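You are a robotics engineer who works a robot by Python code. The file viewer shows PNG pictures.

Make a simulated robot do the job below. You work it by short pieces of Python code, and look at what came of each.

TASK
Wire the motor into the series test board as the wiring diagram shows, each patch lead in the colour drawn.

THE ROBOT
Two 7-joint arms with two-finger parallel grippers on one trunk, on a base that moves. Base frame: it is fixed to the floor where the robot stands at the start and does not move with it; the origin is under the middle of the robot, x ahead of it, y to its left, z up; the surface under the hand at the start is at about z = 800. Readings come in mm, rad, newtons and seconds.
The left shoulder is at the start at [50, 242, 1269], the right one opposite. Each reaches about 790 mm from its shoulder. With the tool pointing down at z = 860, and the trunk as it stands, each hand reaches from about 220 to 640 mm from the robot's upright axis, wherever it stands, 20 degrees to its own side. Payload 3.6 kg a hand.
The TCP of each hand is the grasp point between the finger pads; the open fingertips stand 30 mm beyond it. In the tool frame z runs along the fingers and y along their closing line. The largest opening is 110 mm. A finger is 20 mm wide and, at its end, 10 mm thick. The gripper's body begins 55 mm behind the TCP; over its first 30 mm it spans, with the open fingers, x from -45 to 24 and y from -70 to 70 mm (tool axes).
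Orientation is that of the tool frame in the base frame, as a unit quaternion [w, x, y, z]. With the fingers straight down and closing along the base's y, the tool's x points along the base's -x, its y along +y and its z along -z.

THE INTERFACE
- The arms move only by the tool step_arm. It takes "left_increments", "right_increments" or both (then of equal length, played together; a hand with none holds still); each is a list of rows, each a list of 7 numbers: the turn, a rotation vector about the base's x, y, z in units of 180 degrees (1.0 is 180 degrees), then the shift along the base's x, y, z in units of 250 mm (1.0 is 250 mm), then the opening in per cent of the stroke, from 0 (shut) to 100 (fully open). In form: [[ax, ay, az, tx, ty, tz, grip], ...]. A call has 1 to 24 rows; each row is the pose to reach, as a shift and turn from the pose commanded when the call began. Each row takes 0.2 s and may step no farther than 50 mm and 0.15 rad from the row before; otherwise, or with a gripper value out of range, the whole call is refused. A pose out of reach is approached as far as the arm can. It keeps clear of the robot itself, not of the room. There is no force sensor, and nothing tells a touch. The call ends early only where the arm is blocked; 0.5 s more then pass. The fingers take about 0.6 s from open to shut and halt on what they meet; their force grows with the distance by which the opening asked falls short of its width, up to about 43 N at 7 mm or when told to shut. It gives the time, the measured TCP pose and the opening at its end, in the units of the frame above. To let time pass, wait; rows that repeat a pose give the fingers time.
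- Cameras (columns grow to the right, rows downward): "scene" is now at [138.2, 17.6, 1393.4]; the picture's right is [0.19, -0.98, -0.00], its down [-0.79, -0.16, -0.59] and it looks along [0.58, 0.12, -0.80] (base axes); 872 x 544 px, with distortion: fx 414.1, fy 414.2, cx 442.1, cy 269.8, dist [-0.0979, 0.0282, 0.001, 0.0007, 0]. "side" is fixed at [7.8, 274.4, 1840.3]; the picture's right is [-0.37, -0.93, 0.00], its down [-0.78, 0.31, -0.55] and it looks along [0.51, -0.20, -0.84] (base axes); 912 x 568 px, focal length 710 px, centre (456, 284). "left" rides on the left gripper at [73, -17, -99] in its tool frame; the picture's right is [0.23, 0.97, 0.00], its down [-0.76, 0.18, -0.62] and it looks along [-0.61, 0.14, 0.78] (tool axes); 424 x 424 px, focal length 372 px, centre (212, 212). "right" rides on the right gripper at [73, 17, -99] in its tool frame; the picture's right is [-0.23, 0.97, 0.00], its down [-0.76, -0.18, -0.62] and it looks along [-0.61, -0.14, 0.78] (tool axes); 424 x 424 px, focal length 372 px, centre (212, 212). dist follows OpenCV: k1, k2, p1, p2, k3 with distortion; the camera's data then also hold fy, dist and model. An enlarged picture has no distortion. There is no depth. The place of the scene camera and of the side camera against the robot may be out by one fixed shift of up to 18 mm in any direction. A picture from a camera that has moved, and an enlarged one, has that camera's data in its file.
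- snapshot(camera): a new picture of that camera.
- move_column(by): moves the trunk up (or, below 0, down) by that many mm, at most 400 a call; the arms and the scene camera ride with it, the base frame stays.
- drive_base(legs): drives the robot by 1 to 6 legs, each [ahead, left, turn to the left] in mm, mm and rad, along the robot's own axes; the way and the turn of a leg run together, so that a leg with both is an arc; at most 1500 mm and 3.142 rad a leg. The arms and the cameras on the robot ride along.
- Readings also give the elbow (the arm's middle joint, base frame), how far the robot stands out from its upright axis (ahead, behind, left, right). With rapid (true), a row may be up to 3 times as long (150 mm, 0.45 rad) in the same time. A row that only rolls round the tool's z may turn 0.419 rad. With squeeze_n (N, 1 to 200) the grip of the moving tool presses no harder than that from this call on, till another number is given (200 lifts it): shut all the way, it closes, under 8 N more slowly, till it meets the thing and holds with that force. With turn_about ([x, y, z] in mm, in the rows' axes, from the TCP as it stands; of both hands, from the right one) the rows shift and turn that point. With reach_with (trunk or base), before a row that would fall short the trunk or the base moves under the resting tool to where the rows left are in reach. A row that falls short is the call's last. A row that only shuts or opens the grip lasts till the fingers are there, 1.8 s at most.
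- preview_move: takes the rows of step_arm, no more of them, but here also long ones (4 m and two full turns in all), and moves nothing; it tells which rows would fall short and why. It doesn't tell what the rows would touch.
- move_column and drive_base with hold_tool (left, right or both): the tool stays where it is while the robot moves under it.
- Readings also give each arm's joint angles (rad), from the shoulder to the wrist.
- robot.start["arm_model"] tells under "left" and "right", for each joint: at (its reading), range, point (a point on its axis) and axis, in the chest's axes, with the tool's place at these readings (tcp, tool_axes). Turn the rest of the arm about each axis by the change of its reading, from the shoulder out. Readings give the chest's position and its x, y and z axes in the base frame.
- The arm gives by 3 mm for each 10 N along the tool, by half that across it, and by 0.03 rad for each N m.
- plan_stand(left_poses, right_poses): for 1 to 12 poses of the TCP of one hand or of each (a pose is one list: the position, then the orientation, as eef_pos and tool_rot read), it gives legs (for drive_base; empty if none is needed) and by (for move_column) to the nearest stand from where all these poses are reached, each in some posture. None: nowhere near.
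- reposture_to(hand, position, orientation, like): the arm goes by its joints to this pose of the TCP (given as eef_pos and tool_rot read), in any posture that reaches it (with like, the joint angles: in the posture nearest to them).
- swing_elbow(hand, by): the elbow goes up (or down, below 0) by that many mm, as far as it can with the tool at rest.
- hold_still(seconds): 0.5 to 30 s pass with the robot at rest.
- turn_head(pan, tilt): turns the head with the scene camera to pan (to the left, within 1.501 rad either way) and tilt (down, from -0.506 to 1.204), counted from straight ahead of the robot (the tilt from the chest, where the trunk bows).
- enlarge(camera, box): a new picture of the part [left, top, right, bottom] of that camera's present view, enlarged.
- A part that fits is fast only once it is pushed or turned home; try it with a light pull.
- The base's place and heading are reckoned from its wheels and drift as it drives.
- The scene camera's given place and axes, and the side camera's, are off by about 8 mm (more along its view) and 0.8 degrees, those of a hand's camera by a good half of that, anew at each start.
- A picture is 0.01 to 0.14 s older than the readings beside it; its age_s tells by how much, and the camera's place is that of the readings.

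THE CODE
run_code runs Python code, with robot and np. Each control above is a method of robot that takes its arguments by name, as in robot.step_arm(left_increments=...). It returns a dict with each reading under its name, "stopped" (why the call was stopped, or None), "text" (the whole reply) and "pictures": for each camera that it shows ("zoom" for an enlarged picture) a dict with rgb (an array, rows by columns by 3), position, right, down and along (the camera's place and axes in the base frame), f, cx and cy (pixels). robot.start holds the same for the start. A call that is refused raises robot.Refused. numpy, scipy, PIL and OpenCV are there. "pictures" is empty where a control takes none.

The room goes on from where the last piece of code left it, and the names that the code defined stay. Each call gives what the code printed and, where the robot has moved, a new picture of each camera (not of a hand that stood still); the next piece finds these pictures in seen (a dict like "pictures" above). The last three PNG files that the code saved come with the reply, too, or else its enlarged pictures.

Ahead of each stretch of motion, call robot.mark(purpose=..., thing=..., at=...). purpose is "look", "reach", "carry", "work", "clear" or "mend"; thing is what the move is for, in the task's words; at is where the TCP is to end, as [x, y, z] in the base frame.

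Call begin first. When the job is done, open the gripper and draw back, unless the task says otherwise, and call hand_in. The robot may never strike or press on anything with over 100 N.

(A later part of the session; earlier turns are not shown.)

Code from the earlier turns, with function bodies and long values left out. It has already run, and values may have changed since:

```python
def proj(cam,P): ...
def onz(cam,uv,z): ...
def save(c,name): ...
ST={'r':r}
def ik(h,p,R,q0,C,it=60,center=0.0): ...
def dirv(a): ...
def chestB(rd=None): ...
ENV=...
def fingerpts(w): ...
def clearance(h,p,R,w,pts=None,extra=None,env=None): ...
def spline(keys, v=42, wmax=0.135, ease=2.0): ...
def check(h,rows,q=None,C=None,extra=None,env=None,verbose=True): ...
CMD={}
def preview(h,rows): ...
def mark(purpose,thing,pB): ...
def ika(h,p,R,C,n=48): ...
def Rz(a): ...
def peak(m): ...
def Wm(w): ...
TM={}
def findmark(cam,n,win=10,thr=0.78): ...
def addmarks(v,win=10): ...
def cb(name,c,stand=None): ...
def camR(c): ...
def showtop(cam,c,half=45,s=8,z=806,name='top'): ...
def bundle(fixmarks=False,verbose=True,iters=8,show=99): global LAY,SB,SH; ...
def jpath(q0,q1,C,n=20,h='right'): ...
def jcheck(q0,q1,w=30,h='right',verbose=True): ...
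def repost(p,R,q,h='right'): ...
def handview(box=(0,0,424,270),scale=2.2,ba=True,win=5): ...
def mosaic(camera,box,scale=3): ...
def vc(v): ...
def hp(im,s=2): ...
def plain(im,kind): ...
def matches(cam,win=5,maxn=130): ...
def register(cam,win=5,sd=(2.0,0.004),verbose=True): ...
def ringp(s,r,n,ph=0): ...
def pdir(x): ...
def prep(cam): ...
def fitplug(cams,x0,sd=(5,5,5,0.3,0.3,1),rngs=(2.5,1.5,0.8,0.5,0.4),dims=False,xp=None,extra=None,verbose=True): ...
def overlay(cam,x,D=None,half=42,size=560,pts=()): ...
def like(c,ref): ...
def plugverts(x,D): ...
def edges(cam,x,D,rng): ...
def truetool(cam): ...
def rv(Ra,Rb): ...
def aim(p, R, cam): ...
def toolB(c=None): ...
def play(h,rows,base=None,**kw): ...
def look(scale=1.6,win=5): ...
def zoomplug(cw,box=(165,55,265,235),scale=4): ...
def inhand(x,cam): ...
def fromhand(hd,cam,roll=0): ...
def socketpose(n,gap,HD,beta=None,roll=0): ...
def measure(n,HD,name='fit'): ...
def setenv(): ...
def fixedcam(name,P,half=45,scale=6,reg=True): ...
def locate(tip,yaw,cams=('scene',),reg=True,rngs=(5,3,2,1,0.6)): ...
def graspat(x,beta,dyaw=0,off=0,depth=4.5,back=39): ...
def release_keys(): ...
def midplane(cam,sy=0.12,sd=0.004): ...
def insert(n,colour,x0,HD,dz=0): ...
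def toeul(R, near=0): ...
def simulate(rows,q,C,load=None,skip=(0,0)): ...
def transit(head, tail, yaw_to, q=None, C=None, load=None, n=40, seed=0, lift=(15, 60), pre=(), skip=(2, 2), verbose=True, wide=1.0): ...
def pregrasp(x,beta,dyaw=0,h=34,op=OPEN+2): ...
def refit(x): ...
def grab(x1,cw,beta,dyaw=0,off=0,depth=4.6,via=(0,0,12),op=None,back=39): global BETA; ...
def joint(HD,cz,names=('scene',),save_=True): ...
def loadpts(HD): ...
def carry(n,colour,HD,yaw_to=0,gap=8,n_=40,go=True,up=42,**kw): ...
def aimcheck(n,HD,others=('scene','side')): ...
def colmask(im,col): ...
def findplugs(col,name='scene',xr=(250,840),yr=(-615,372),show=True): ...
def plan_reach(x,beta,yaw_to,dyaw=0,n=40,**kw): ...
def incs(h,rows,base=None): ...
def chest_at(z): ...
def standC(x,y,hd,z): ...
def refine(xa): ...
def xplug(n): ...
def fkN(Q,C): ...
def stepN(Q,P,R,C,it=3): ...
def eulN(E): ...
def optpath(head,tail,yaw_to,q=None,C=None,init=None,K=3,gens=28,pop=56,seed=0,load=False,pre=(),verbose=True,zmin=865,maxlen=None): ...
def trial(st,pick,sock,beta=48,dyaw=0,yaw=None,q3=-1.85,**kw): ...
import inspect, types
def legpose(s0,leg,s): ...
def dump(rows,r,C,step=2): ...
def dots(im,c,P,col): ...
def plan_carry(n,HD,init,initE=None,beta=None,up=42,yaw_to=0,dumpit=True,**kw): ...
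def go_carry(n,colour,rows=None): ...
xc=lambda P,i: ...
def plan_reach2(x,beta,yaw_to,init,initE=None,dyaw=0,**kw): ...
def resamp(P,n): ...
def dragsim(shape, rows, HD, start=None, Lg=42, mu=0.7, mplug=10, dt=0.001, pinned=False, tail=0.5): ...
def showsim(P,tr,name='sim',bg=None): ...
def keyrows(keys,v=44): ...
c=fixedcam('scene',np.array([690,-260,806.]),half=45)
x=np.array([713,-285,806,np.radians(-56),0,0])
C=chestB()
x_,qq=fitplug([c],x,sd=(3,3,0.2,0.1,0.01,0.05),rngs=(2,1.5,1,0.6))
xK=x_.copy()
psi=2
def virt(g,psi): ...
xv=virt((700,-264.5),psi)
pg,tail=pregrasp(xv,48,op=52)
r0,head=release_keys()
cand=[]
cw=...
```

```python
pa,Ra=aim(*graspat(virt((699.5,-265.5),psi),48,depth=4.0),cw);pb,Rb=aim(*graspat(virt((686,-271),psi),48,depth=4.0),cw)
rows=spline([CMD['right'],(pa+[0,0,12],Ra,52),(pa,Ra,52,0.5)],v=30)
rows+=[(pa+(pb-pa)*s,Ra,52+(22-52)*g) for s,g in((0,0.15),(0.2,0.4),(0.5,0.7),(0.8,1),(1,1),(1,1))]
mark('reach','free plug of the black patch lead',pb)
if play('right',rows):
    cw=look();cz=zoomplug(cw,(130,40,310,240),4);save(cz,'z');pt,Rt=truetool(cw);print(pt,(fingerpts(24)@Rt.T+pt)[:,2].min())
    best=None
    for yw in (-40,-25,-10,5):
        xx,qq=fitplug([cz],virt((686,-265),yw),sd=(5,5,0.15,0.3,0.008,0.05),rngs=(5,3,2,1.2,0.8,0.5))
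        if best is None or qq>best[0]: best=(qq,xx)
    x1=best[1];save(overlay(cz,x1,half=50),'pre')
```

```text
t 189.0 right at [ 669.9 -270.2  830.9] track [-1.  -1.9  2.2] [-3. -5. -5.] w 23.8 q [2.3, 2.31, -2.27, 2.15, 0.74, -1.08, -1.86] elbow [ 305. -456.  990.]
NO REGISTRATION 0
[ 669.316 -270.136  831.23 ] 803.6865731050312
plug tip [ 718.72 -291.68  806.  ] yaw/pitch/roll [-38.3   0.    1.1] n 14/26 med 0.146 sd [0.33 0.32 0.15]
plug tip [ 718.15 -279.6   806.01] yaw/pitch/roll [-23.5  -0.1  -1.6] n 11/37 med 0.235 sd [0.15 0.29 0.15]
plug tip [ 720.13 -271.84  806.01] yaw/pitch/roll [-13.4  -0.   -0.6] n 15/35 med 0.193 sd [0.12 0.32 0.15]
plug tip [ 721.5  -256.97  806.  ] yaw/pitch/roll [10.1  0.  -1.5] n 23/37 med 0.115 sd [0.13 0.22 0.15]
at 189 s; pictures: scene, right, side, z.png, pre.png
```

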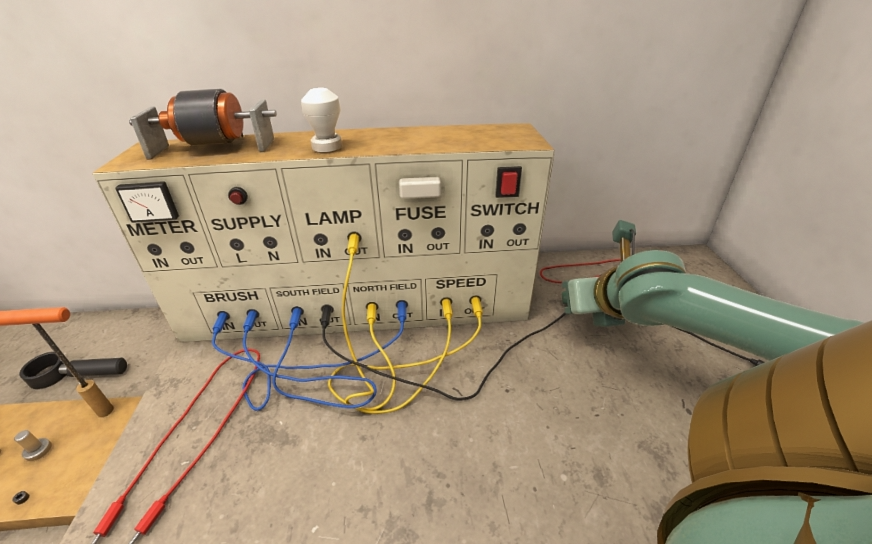

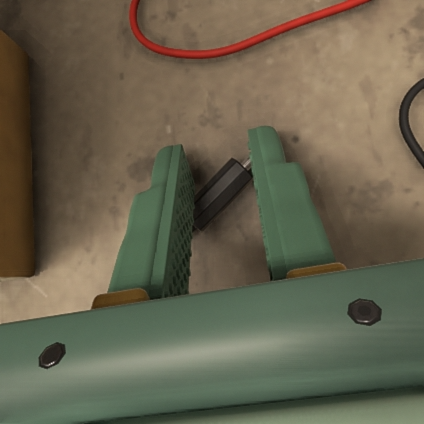

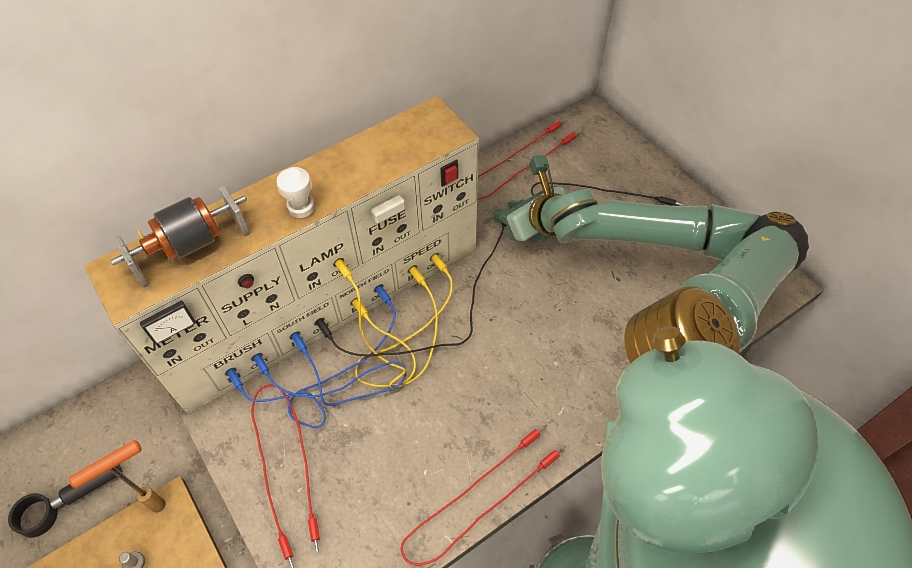

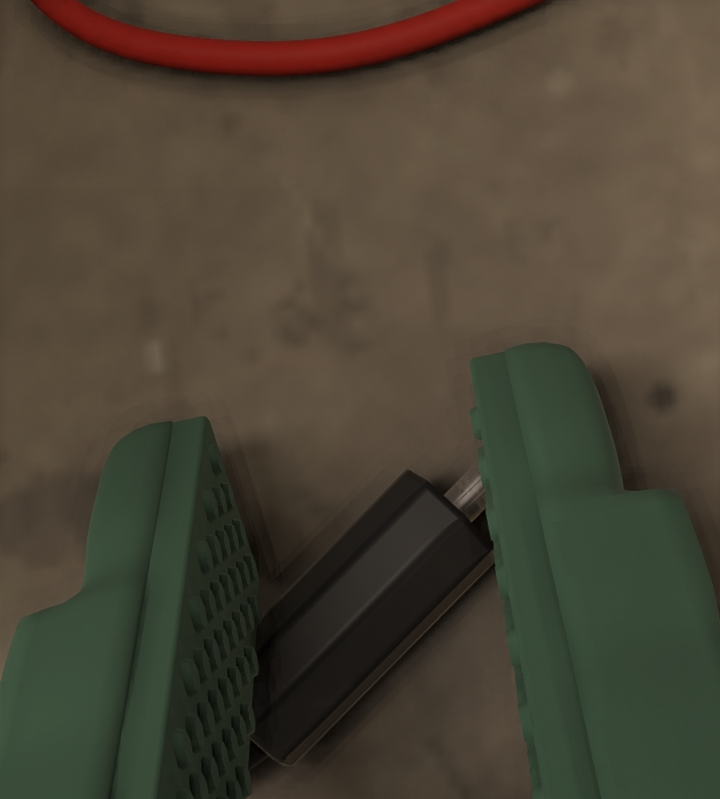

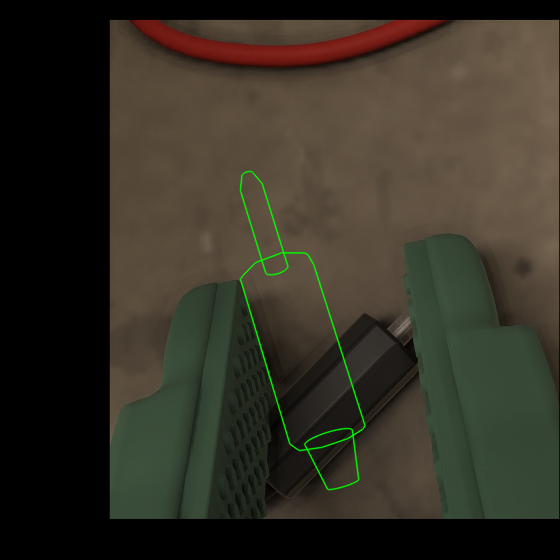

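```python
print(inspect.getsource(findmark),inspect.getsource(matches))
A=np.array(list(TM.values()));print(len(TM),A.min(0),A.max(0))
f1=onz(cz,(455,505),809);f2=onz(cz,(250,715),809);print(f1,f2)
best=None
for yw in (-58,-52,-46):
    d=dirv(yw);xx,qq=fitplug([cz],np.r_[(f1+d*18)[:2],806,np.radians(yw),0,0],sd=(5,5,0.15,0.3,0.008,0.05),rngs=(3,2,1.2,0.8,0.5))
    if best is None or qq>best[0]: best=(qq,xx)
x1=best[1];save(overlay(cz,x1,half=50),'pre')
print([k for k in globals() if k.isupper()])
```

```text
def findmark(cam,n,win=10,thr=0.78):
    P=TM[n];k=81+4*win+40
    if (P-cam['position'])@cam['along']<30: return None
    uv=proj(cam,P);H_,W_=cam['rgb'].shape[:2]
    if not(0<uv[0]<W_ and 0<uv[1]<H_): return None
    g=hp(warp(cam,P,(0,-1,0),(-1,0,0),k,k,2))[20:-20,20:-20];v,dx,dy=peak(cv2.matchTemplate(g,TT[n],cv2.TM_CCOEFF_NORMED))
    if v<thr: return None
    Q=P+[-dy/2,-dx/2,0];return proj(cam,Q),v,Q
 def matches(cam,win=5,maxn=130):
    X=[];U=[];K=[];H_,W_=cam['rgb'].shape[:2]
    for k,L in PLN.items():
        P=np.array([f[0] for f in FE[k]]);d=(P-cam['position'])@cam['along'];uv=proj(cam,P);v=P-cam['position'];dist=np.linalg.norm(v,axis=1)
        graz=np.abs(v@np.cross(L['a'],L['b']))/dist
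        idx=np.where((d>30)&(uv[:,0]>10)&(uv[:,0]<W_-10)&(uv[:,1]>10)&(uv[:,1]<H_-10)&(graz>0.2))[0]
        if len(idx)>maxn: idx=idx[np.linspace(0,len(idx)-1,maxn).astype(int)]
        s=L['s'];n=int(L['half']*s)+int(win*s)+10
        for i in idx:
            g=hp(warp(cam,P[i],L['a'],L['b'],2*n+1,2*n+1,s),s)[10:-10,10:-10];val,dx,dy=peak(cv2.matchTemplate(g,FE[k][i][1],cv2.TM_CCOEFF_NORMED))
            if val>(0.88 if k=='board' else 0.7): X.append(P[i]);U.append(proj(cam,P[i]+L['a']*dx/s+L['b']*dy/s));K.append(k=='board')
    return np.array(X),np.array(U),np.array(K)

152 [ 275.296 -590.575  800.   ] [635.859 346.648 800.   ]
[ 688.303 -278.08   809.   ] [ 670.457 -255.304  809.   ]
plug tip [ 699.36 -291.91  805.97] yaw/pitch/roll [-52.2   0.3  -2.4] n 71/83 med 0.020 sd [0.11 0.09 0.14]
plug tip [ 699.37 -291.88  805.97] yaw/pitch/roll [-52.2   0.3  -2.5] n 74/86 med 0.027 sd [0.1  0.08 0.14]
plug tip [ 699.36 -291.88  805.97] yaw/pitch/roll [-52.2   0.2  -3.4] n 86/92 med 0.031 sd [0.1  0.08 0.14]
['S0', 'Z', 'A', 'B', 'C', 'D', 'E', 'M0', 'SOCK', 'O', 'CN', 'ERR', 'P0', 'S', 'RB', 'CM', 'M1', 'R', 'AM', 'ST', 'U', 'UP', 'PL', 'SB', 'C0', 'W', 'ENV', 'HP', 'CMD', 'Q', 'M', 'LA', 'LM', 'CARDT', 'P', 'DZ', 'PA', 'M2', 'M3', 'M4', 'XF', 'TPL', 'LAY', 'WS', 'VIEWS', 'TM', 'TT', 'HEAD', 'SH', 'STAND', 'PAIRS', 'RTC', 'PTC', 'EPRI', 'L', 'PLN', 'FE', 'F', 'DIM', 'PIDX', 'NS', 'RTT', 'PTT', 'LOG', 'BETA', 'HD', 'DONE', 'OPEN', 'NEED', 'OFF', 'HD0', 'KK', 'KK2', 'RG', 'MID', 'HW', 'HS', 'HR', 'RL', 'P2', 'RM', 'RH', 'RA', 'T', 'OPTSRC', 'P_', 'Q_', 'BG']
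at 189 s; pictures: pre.png
```

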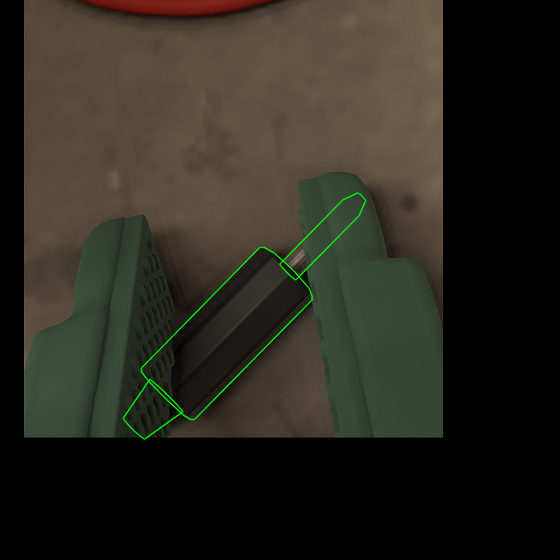

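```python
pt,Rt=truetool(cw);psi0=toeul(Rt)[0];nL=lambda a:dirv(a+90)
c0=pt+10*dirv(psi0)+11.9*nL(psi0);print(c0,psi0)
pc,Rc,_=CMD['right'];rows=[]
for f in (0.06,0.18,0.33,0.5,0.67,0.83,0.95,1,1):
    ps_=psi0-45*f;c_=c0-41*f*nL(-52);p=c_-10*dirv(ps_)-11.9*nL(ps_)+[0,0,-1.0*min(1,3*f)];R=Rz(ps_-psi0)@Rt
    rows.append((*aim(p,R,cw),22))
    print(p.round(),round(ps_),clearance('right',p,R,24,None,None,{k_:v for k_,v in ENV.items() if k_!='table'}))
q=check('right',rows);print(preview('right',rows))
```

```text
[ 678.887 -257.888  831.23 ] 2.0372823145680456
[ 667. -271.  831.] -1 {'body': (33.3, 'board'), 'cam': (92.3, 'board'), 'finger': (63.1, 'board')}
[ 662. -273.  831.] -6 {'body': (33.0, 'board'), 'cam': (92.7, 'board'), 'finger': (64.1, 'board')}
[ 656. -276.  830.] -13 {'body': (33.0, 'board'), 'cam': (92.9, 'board'), 'finger': (65.4, 'board')}
[ 649. -278.  830.] -20 {'body': (33.9, 'board'), 'cam': (92.9, 'board'), 'finger': (66.6, 'board')}
[ 643. -281.  830.] -28 {'body': (34.5, 'board'), 'cam': (92.9, 'board'), 'finger': (67.3, 'board')}
[ 637. -283.  830.] -35 {'body': (34.4, 'board'), 'cam': (92.9, 'board'), 'finger': (67.3, 'board')}
[ 633. -284.  830.] -41 {'body': (33.7, 'board'), 'cam': (92.9, 'board'), 'finger': (66.7, 'board')}
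[ 631. -285.  830.] -43 {'body': (33.5, 'board'), 'cam': (92.9, 'board'), 'finger': (66.5, 'board')}
[ 631. -285.  830.] -43 {'body': (33.5, 'board'), 'cam': (92.9, 'board'), 'finger': (66.5, 'board')}
9 rows; ik err 0.0 q end [ 2.45  2.07 -2.54  2.22  1.02 -2.1  -0.56] margin [0.51 0.25 0.02 0.28 1.84 0.76 1.22] elbow [ 381. -433. 1001.] 
   {'body': (30.8, 'table', 2), 'cam': (90.4, 'board', 0), 'finger': (0.1, 'table', 2), 'upper': (98.9, 'rightwall', 0), 'fore': (59.6, 'switch', 7)}
every row is in reach
at 189 s; pictures: scene, side
```

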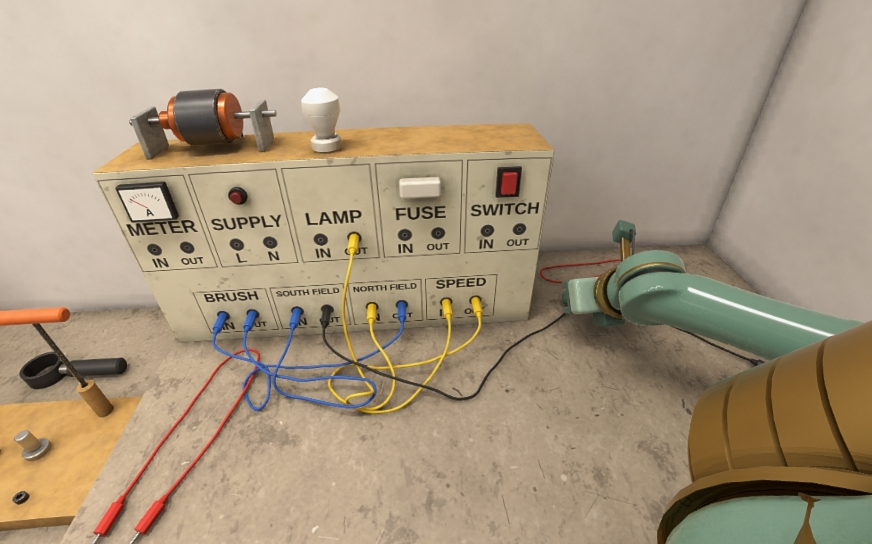

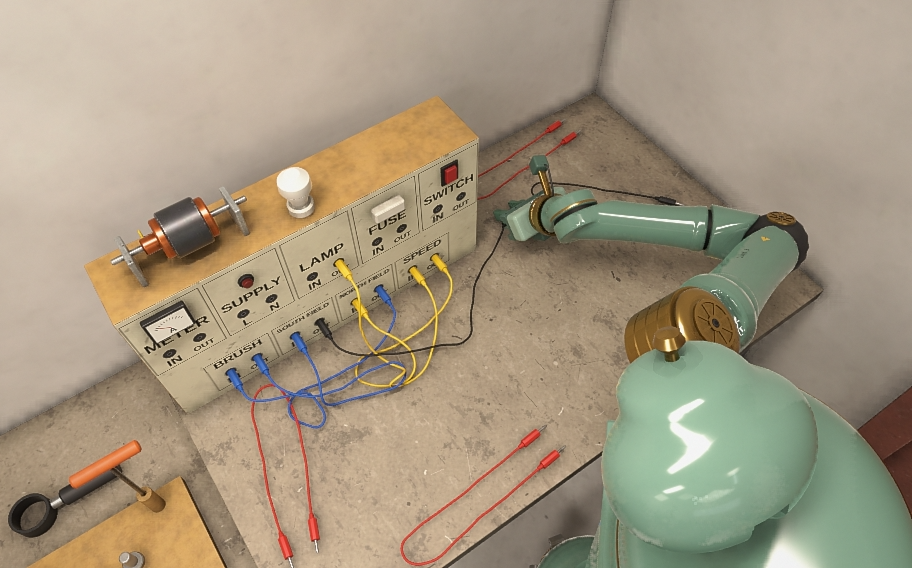

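```python
rows=[(p+[0,0,0.7*min(1,(i+1)/3)],R,g) for i,(p,R,g) in enumerate(rows)]
mark('mend','black plug lying too near the board corner',rows[-1][0])
if play('right',rows):
    cw=look();cz=zoomplug(cw,(130,40,310,240),4);pt,Rt=truetool(cw);print(pt,(fingerpts(24)@Rt.T+pt)[:,2].min())
    best=None
    for yw in (-66,-58,-50,-42):
        xx,qq=fitplug([cz],virt((644,-289),yw),sd=(5,5,0.15,0.3,0.008,0.05),rngs=(5,3,2,1.2,0.8,0.5))
        if best is None or qq>best[0]: best=(qq,xx)
    x1=best[1];save(overlay(cz,x1,half=50),'pre')
```

```text
t 191.3 right at [ 633.2 -283.1  828.8] track [0.5 0.1 0.4] [-3.  5. -5.] w 23.7 q [2.49, 2.1, -2.54, 2.22, 1.03, -2.14, -0.59] elbow [ 378. -434.  988.]
reg board 0 table 15 med 0.06 in 13 shift [-1.  -0.9 -0.2] rot [-1.2  1.  -1.9]
[ 631.716 -283.675  828.926] 801.3639957650247
plug tip [ 656.77 -322.83  805.99] yaw/pitch/roll [-67.8   0.1   6.7] n 20/45 med 0.181 sd [0.2  0.2  0.15]
plug tip [ 657.81 -324.89  806.  ] yaw/pitch/roll [-68.2  -0.    3.4] n 21/39 med 0.129 sd [0.19 0.14 0.15]
plug tip [ 672.09 -318.03  806.01] yaw/pitch/roll [-47.8  -0.   -0.7] n 19/33 med 0.123 sd [0.23 0.21 0.15]
plug tip [ 675.69 -314.93  806.  ] yaw/pitch/roll [-41.6   0.   -0.5] n 12/33 med 0.234 sd [0.22 0.24 0.15]
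at 191 s; pictures: scene, right, side, pre.png
```

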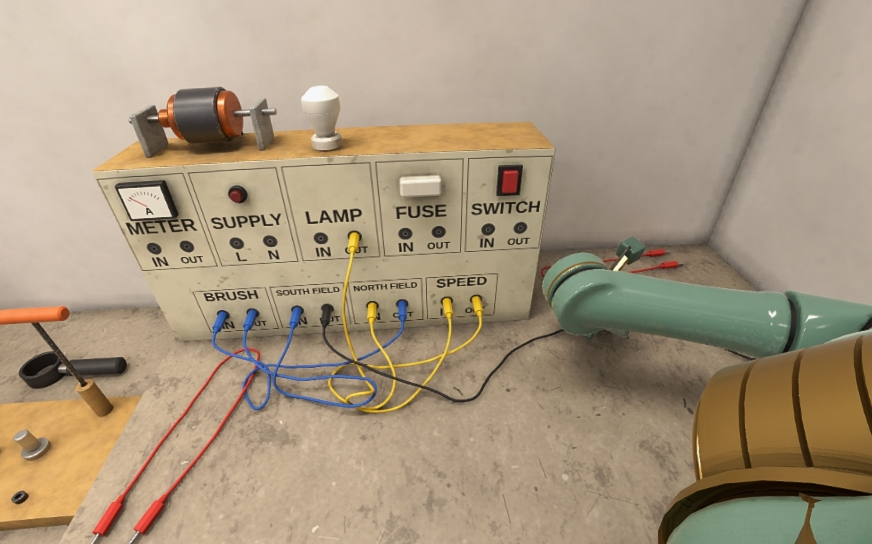

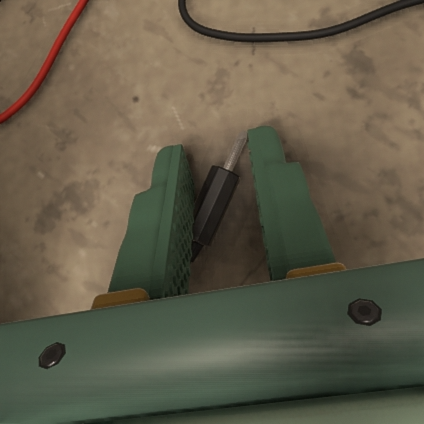

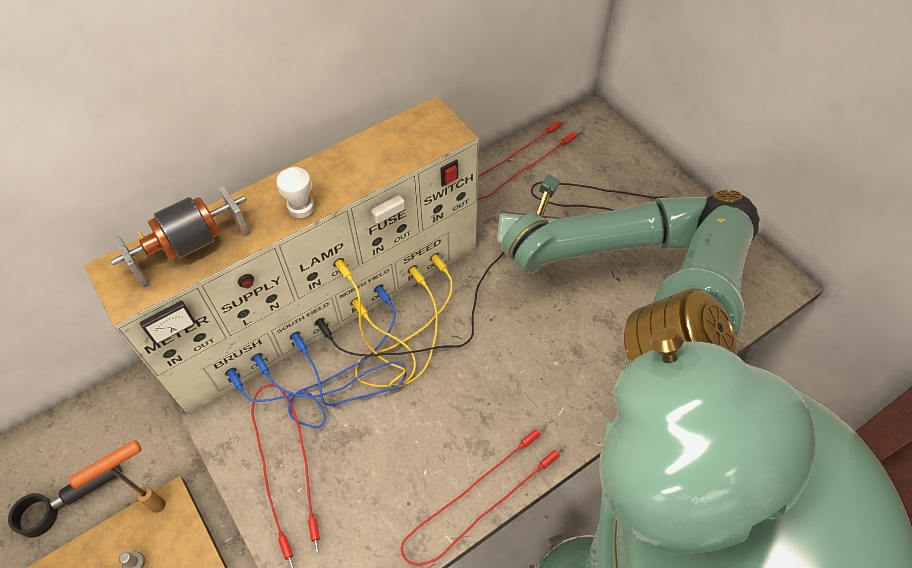

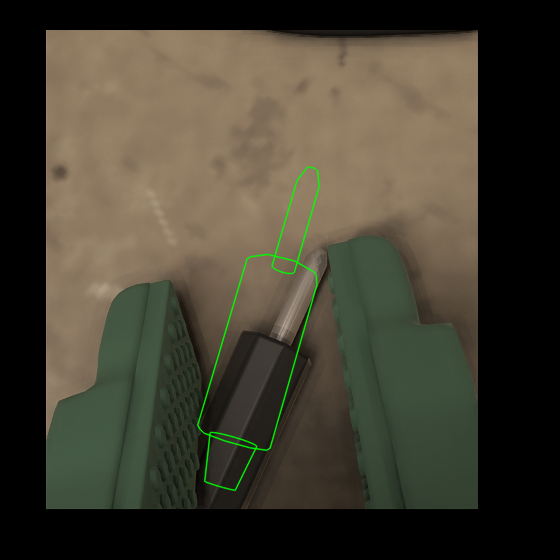

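```python
cz=zoomplug(cw,(150,100,290,275),4.5)
tp=onz(cz,proj(cz,onz(cw,proj(cw,[0,0,0]) if False else (0,0),806)) if False else (0,0),806)
s_=robot.snapshot(camera='right')['pictures']['right'];cs_=like(s_,cw)
tip=onz(cs_,(244,137),806);rear=onz(cs_,(199,240),808);yw=np.degrees(np.arctan2(*(tip-rear)[1::-1]));print(tip,rear,yw)
x1,qq=fitplug([cz],np.r_[tip[:2],806,np.radians(yw),0,0],sd=(5,5,0.15,0.3,0.008,0.05),rngs=(3,2,1.2,0.8,0.5));save(overlay(cz,x1,half=45),'pre')
for dy in (0,8,15,22,30):
    pg,Rg=graspat(x1,48,dy);q,e,pts=ik('right',pg,Rg,np.array(ST['r']['right_joint angles']),chestB())
    print(dy,pg.round(),clearance('right',pg,Rg,24,pts,None,{k_:v for k_,v in ENV.items() if k_!='table'}),q.round(2),round(e,1))
```

```text
[ 646.752 -312.489  806.   ] [ 635.273 -269.069  808.   ] -75.19172926747306
plug tip [ 647.71 -314.49  806.  ] yaw/pitch/roll [-76.7   0.    0.5] n 97/135 med 0.092 sd [0.09 0.06 0.14]
0 [ 635. -262.  829.] {'body': (-17.5, 'board'), 'cam': (51.4, 'board'), 'finger': (29.5, 'board'), 'upper': (176.5, 'board'), 'fore': (-9.1, 'switch')} [ 2.28  1.51 -2.54  1.94  1.84 -2.31  0.35] 0.0
8 [ 633. -262.  829.] {'body': (-6.9, 'board'), 'cam': (57.2, 'board'), 'finger': (31.4, 'board'), 'upper': (182.5, 'rightwall'), 'fore': (7.7, 'switch')} [ 2.29  1.58 -2.55  2.02  1.7  -2.31  0.24] 0.0
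15 [ 632. -263.  829.] {'body': (2.1, 'board'), 'cam': (62.9, 'board'), 'finger': (36.1, 'board'), 'upper': (167.8, 'rightwall'), 'fore': (21.1, 'switch')} [ 2.31  1.66 -2.55  2.09  1.57 -2.3   0.12] 0.0
22 [ 630. -264.  829.] {'body': (9.8, 'board'), 'cam': (69.0, 'board'), 'finger': (42.6, 'board'), 'upper': (152.5, 'rightwall'), 'fore': (34.9, 'switch')} [ 2.33  1.75 -2.55  2.15  1.42 -2.27 -0.03] 0.0
30 [ 628. -266.  829.] {'body': (18.1, 'board'), 'cam': (76.3, 'board'), 'finger': (51.1, 'board'), 'upper': (135.3, 'rightwall'), 'fore': (50.5, 'switch')} [ 2.36  1.87 -2.55  2.22  1.23 -2.2  -0.26] 0.0
at 191 s; pictures: pre.png
```

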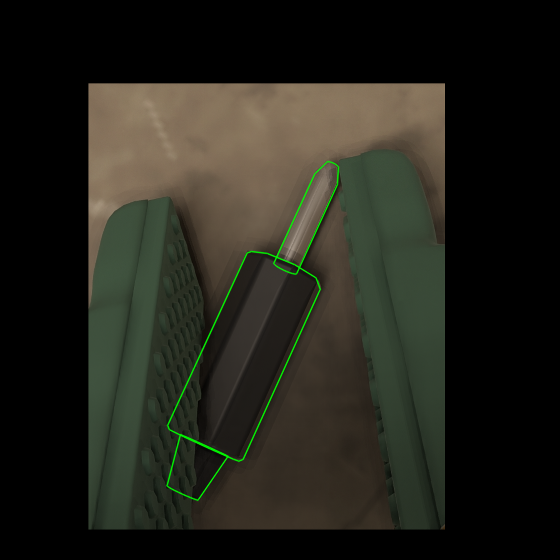

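```python
def handfit(tip,yaw):
    cw=look();pt,Rt=truetool(cw);print('lowest %.1f'%(fingerpts(11)@Rt.T+pt)[:,2].min())
    cz=zoomplug(cw);n_=Rt[:,1];tip=np.array(tip);tip=tip-n_*((tip-pt)@n_-0.15);best=None
    for a in (0,-4,4):
        x2,q=fitplug([cz],np.r_[(tip+dirv(yaw)*a)[:2],806,np.radians(yaw),0,0],sd=(3,3,0.1,0.1,0.005,0.02),rngs=(2.5,1.5,0.8,0.5,0.4))
        if best is None or q>best[0]: best=(q,x2)
    x3,q=fitplug([cz],best[1],rngs=(1,0.8,0.5,0.4,0.3),extra=midplane(cz))
    HD=inhand(x3,cw);print(HD);save(overlay(cz,x3),'fit');ST['cz']=cz;return HD
BETA=48
k1=aim(*graspat(x1,48,28,3,4.4,40),cw);pg,Rg=graspat(x1,48,20,11,4.4,40);k2=aim(pg,Rg,cw)
rows=spline([CMD['right'],(*k1,24,0.4),(*k2,22,0.4)],v=30)+[(*k2,0),(*k2,0)]
envn={k_:v for k_,v in ENV.items() if k_!='table'}
print([clearance('right',p,R,24,None,None,envn)['body'][0] for p,R,g in rows]);pv=preview('right',rows);print(pv)
if pv.startswith('every') and min(clearance('right',p,R,24,None,None,envn)['body'][0] for p,R,g in rows)>13:
    mark('reach','free plug of the black patch lead',pg)
    if play('right',rows): HD=handfit(pg+Rg@np.array([18,0.2,56.5]),np.degrees(x1[3])+20)
```

```text
[29.0, 22.9, 18.3, 17.5, 17.0, 17.2, 17.0, 17.0, 17.0]
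every row is in reach
t 193.8 right at [ 622.1 -270.2  829.1] track [-0.  -1.8  0.5] [-2.  1. -2.] w 10.6 q [2.3, 1.76, -2.53, 2.16, 1.43, -2.29, 0.0] elbow [ 443. -404. 1058.]
reg board 0 table 27 med 0.04 in 27 shift [ 0.  -0.6 -0.4] rot [ 1.3 -0.3 -0.7]
lowest 801.5
plug tip [ 651.47 -313.38  806.01] yaw/pitch/roll [-55.3  -0.   -0. ] n 79/90 med 0.081 sd [0.09 0.09 0.1 ]
plug tip [ 649.79 -311.43  806.  ] yaw/pitch/roll [-56.1   0.   -0. ] n 48/69 med 0.095 sd [0.14 0.16 0.1 ]
plug tip [ 652.36 -314.93  805.99] yaw/pitch/roll [-55.7   0.   -0.1] n 40/53 med 0.073 sd [0.16 0.23 0.1 ]
plug tip [ 650.89 -313.64  809.41] yaw/pitch/roll [-56.4   7.3  -3.4] n 52/76 med 0.100 sd [0.22 0.15 1.1 ]
(array([20.266, -0.051, 52.069]), array([ 0.757, -0.002,  0.654]))
at 194 s; pictures: scene, right, side, fit.png
```

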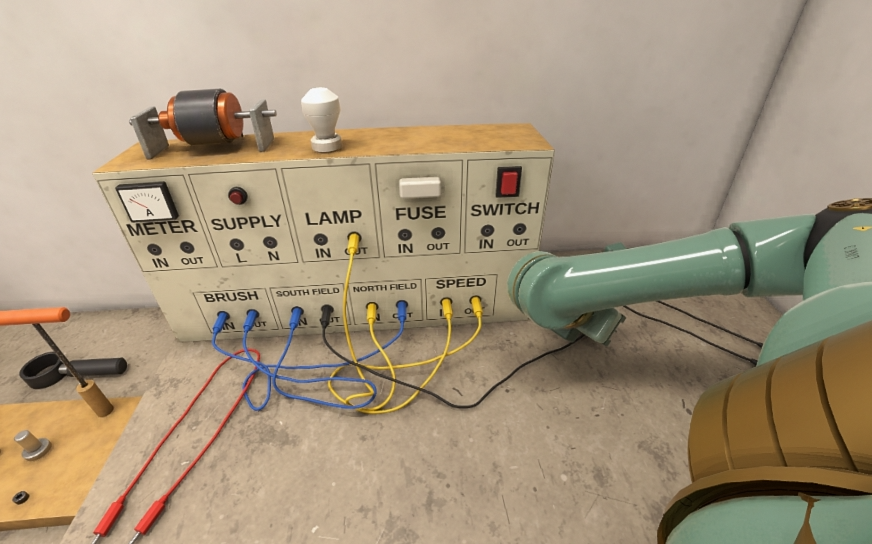

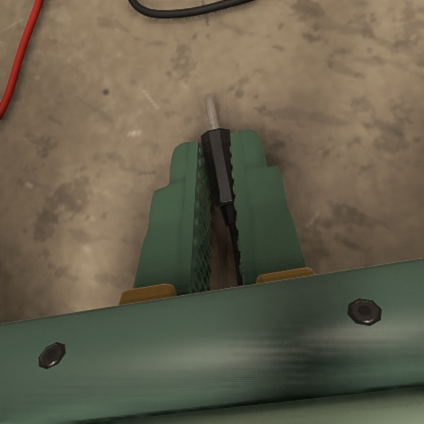

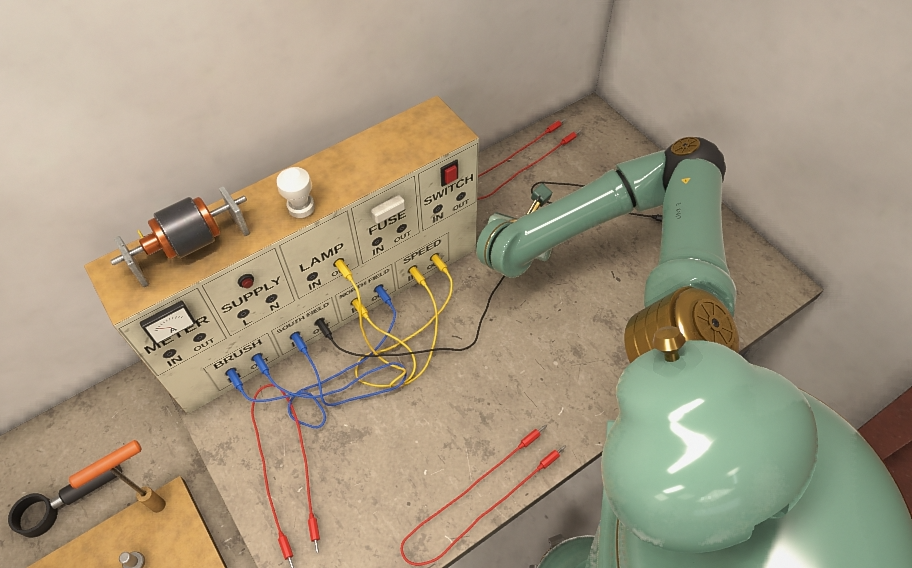

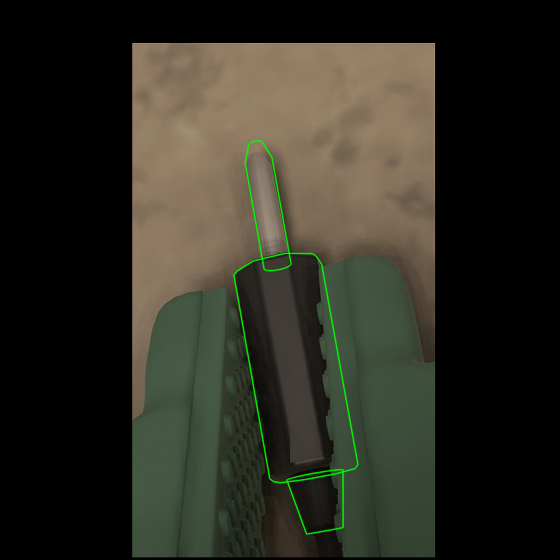

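```python
cz=ST['cz'];cg=dict(cz);cg['rgb']=(255*(cz['rgb']/255.)**0.6).astype(np.uint8)
for k_ in list(cg):
    if k_ not in('position','right','down','along','f','cx','cy','rgb'): print('drop',k_);cg.pop(k_)
ims=[];R_=[]
for pit in (0,-0.04,-0.08):
    x2,q=fitplug([cg],np.r_[651.2,-313.2,806+pit*22,np.radians(-55.5),pit,0],sd=(2,2,0.2,0.05,0.01,0.05),rngs=(1.2,0.8,0.5,0.4,0.3),extra=midplane(cg));ims.append(overlay(cg,x2,half=36,size=600));R_.append(x2)
save(np.hstack(ims),'fit')
for x2 in R_: print(inhand(x2,cg))
```

```text
drop lg
drop green
plug tip [ 651.08 -313.67  806.02] yaw/pitch/roll [-56.3   0.   -1.2] n 41/59 med 0.094 sd [0.13 0.11 0.19]
plug tip [ 651.01 -313.56  805.15] yaw/pitch/roll [-56.3  -2.2  -1.6] n 42/65 med 0.116 sd [0.13 0.12 0.19]
plug tip [ 650.88 -313.47  804.25] yaw/pitch/roll [-56.3  -4.5  -2.1] n 39/66 med 0.118 sd [0.15 0.12 0.19]
(array([17.832, -0.176, 54.432]), array([ 0.668, -0.003,  0.745]))
(array([17.089, -0.173, 54.916]), array([ 0.638, -0.004,  0.77 ]))
(array([16.326, -0.105, 55.409]), array([ 0.606, -0.003,  0.795]))
at 194 s; pictures: fit.png
```

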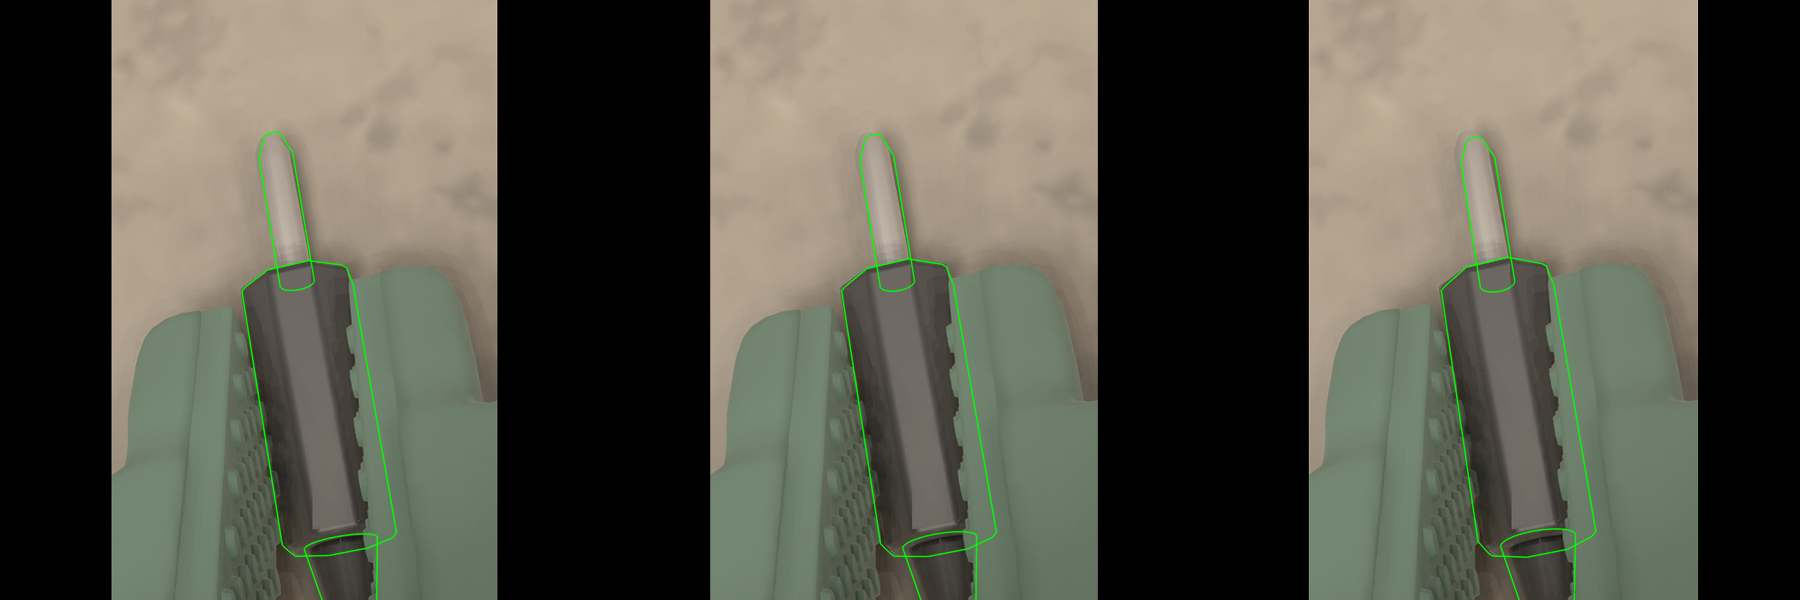

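```python
HD=inhand(R_[0],cg)
rows,r=plan_carry('meter_in',HD,[(530,-150,900),(490,40,920),(520,250,980)],[(-65,30,0),(-45,25,0),(-15,40,0)],zmin=885,gens=36,q6=-0.55,ezend=1080,up=36,xcost=lambda P,i:0.05*np.clip(P[:,1]-340,0,None))
```

```text
cost 37 rows 20 [[526, -103, 893, -59, 31, -2], [500, 35, 950, -50, 33, -1], [547, 212, 990, -20, 40, 0]]
   q [ 2.21 -0.04 -2.37  1.03  1.97 -1.54 -0.86] mg 0.04 j3 dq 0.23 err 0.1 elbow [ 423.   64. 1205.] {'body': (17.5, 'board', 2)}
0 [ 622. -268.  837.] [-56.  48.   0.] el [ 442. -407. 1056.] wr [ 543. -151.  964.] [ 2.3  1.8 -2.5  2.2  1.5 -2.3  0. ]
3 [ 585. -215.  881.] [-57.  40.  -1.] el [ 463. -390. 1070.] wr [ 520. -110. 1025.] [ 2.5  1.7 -2.5  2.3  2.  -2.7  0.4]
6 [523. -95. 896.] [-59.  31.  -2.] el [ 531. -269. 1170.] wr [ 479.   -8. 1059.] [ 2.4  1.1 -2.5  2.3  2.2 -2.1  0.5]
9 [500.  29. 948.] [-51.  33.  -1.] el [ 503. -122. 1267.] wr [ 437.  110. 1108.] [ 2.5  0.6 -2.4  2.1  2.4 -1.8  0.3]
12 [530. 154. 980.] [-31.  37.  -0.] el [ 460.  -33. 1279.] wr [ 432.  214. 1131.] [ 2.5  0.3 -2.4  1.8  2.3 -1.8 -0.1]
15 [553. 283. 998.] [-9. 45. -0.] el [ 424.   38. 1249.] wr [ 421.  303. 1133.] [ 2.4  0.  -2.4  1.3  2.1 -1.7 -0.6]
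18 [591. 338. 995.] [-0. 48.  0.] el [ 421.   64. 1209.] wr [ 449.  338. 1122.] [ 2.2 -0.  -2.4  1.   2.  -1.5 -0.8]
every row is in reach
at 194 s; pictures: scene, side
```

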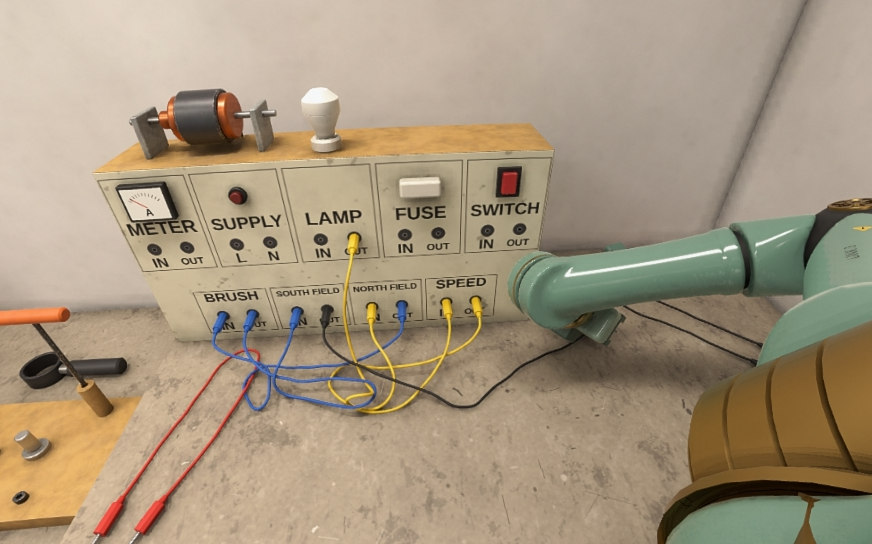

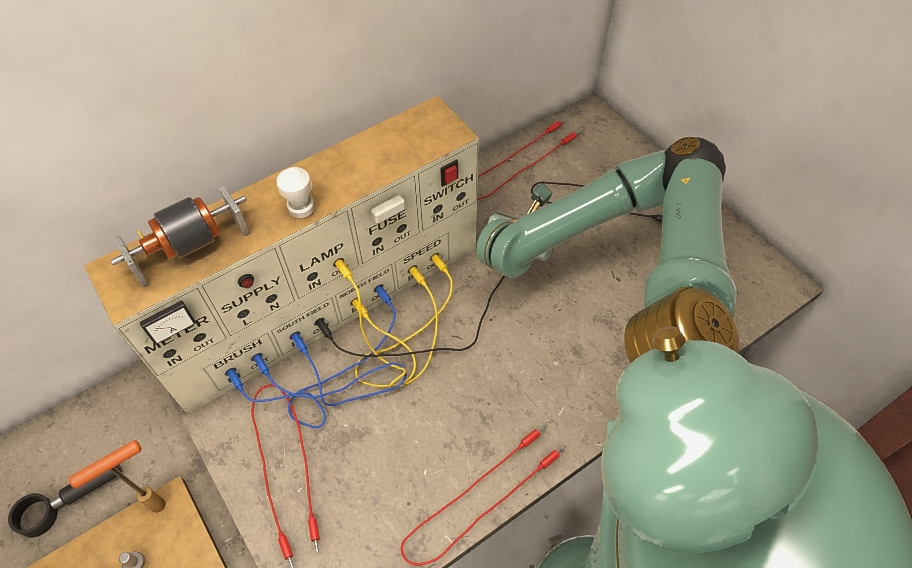

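```python
if go_carry('meter_in','black'):
    x0,xa=aimcheck('meter_in',HD)
```

```text
t 198.3 right at [596.5 336.5 992.3] track [-0.6 -1.3 -0.3] [-2.  3. -2.] w 10.7 q [1.81, 0.12, -1.51, 1.04, 1.45, -2.13, -0.78] elbow [ 470.   51. 1104.]
reg board 78 table 0 med 0.03 in 78 shift [-0.7 -1.7  0.2] rot [ 1.4  0.8 -1. ]
plug tip [647.3  334.81 969.91] yaw/pitch/roll [-0.1  1.2  0.6] n 81/90 med 0.073 sd [0.14 0.09 0.48]
expected [647.43 334.82 969.6 ] [-0.3 -0.2] to socket [ 9.07 -0.1   0.02] true-cmd [-2.  -2.7  0.2]
reg board 44 table 5 med 0.03 in 49 shift [-0.3 -0.6  0.1] rot [ 0.4 -0.3  0.6]
at 198 s; pictures: scene, right, side, aim.png
```

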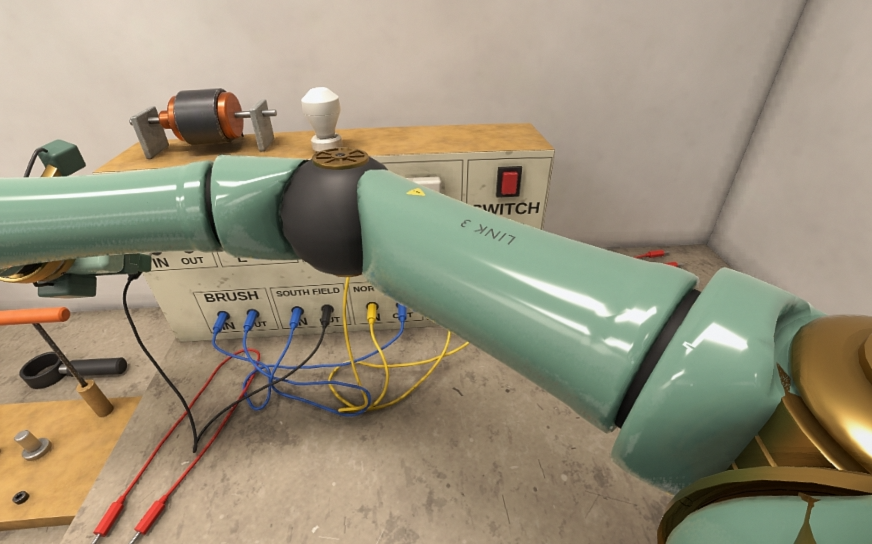

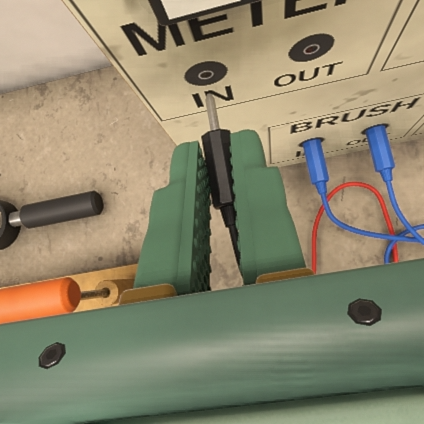

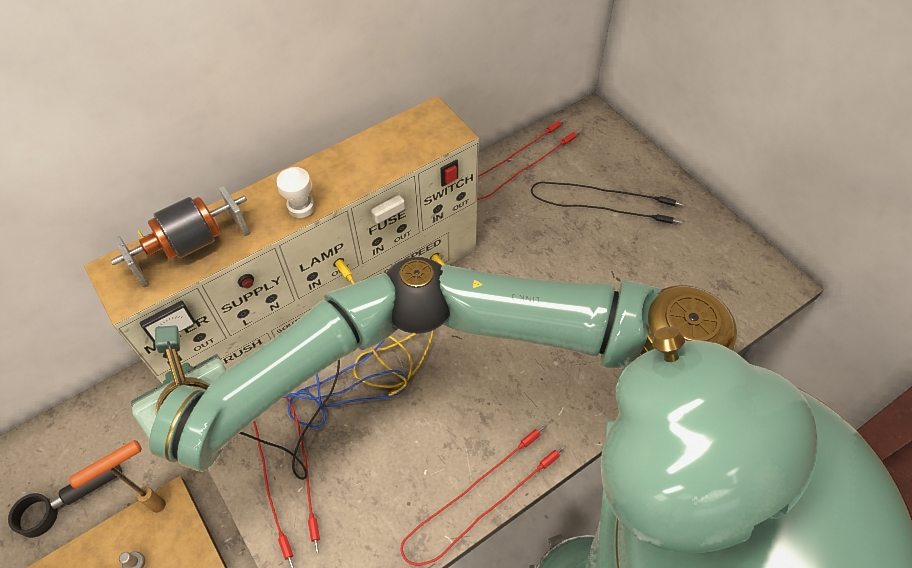

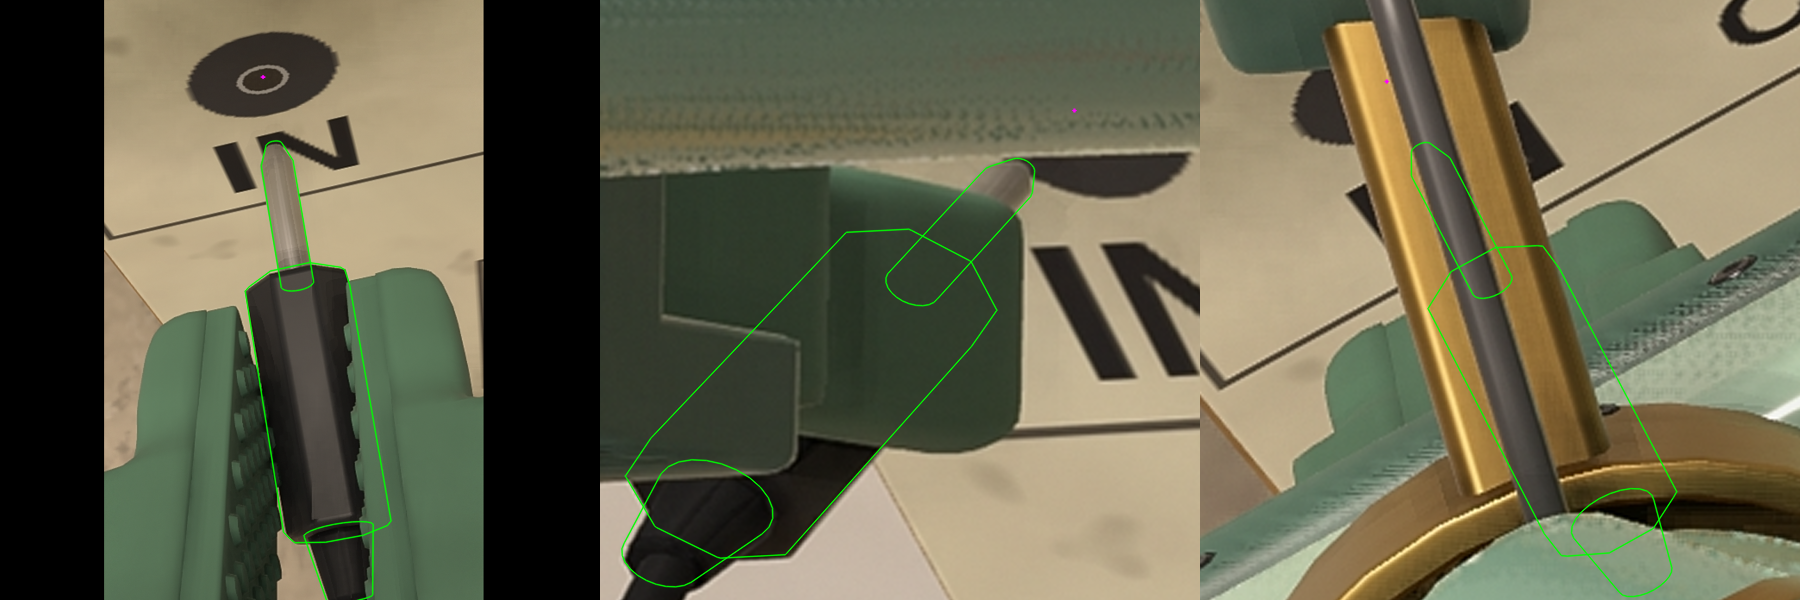

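```python
pt,Rt=truetool(ST['cs'][0]);cl=clearance('right',pt+[27.5,0,0],Rt,11,None,None,{k_:v for k_,v in ENV.items() if k_!='board'});print(cl)
x0[2]=969.75
if min(v[0] for v in cl.values())>3: insert('meter_in','black',x0,HD)
```

```text
{'body': (42.0, 'meter'), 'cam': (37.3, 'armature'), 'finger': (11.1, 'meter')}
t 199.4 right at [612.9 337.3 992.6] track [ 0.7 -0.4  0.1] [-3.  3. -4.] w 10.7 q [1.81, 0.12, -1.51, 0.98, 1.4, -2.07, -0.85] elbow [ 470.   51. 1104.]
reg board 61 table 0 med 0.05 in 61 shift [-2.5 -2.3 -0.4] rot [ 0.3 -1.  -0.6]
entered: depth 5.8 (by plug 5.6) side 0.0 up -0.2
t 200.9 right at [623.8 337.5 992.3] track [ 0.5 -0.1 -0.2] [-1.  5. -1.] w 10.7 q [1.81, 0.12, -1.5, 0.94, 1.38, -2.02, -0.91] elbow [ 470.   51. 1104.]
reg board 46 table 0 med 0.04 in 46 shift [-0.6 -2.4  0.1] rot [-0.1 -0.5 -0.7]
after pull: depth 18.50 (by plug 19.78) side 0.3 up -0.1
at 201 s; pictures: scene, right, side, ins.png
```

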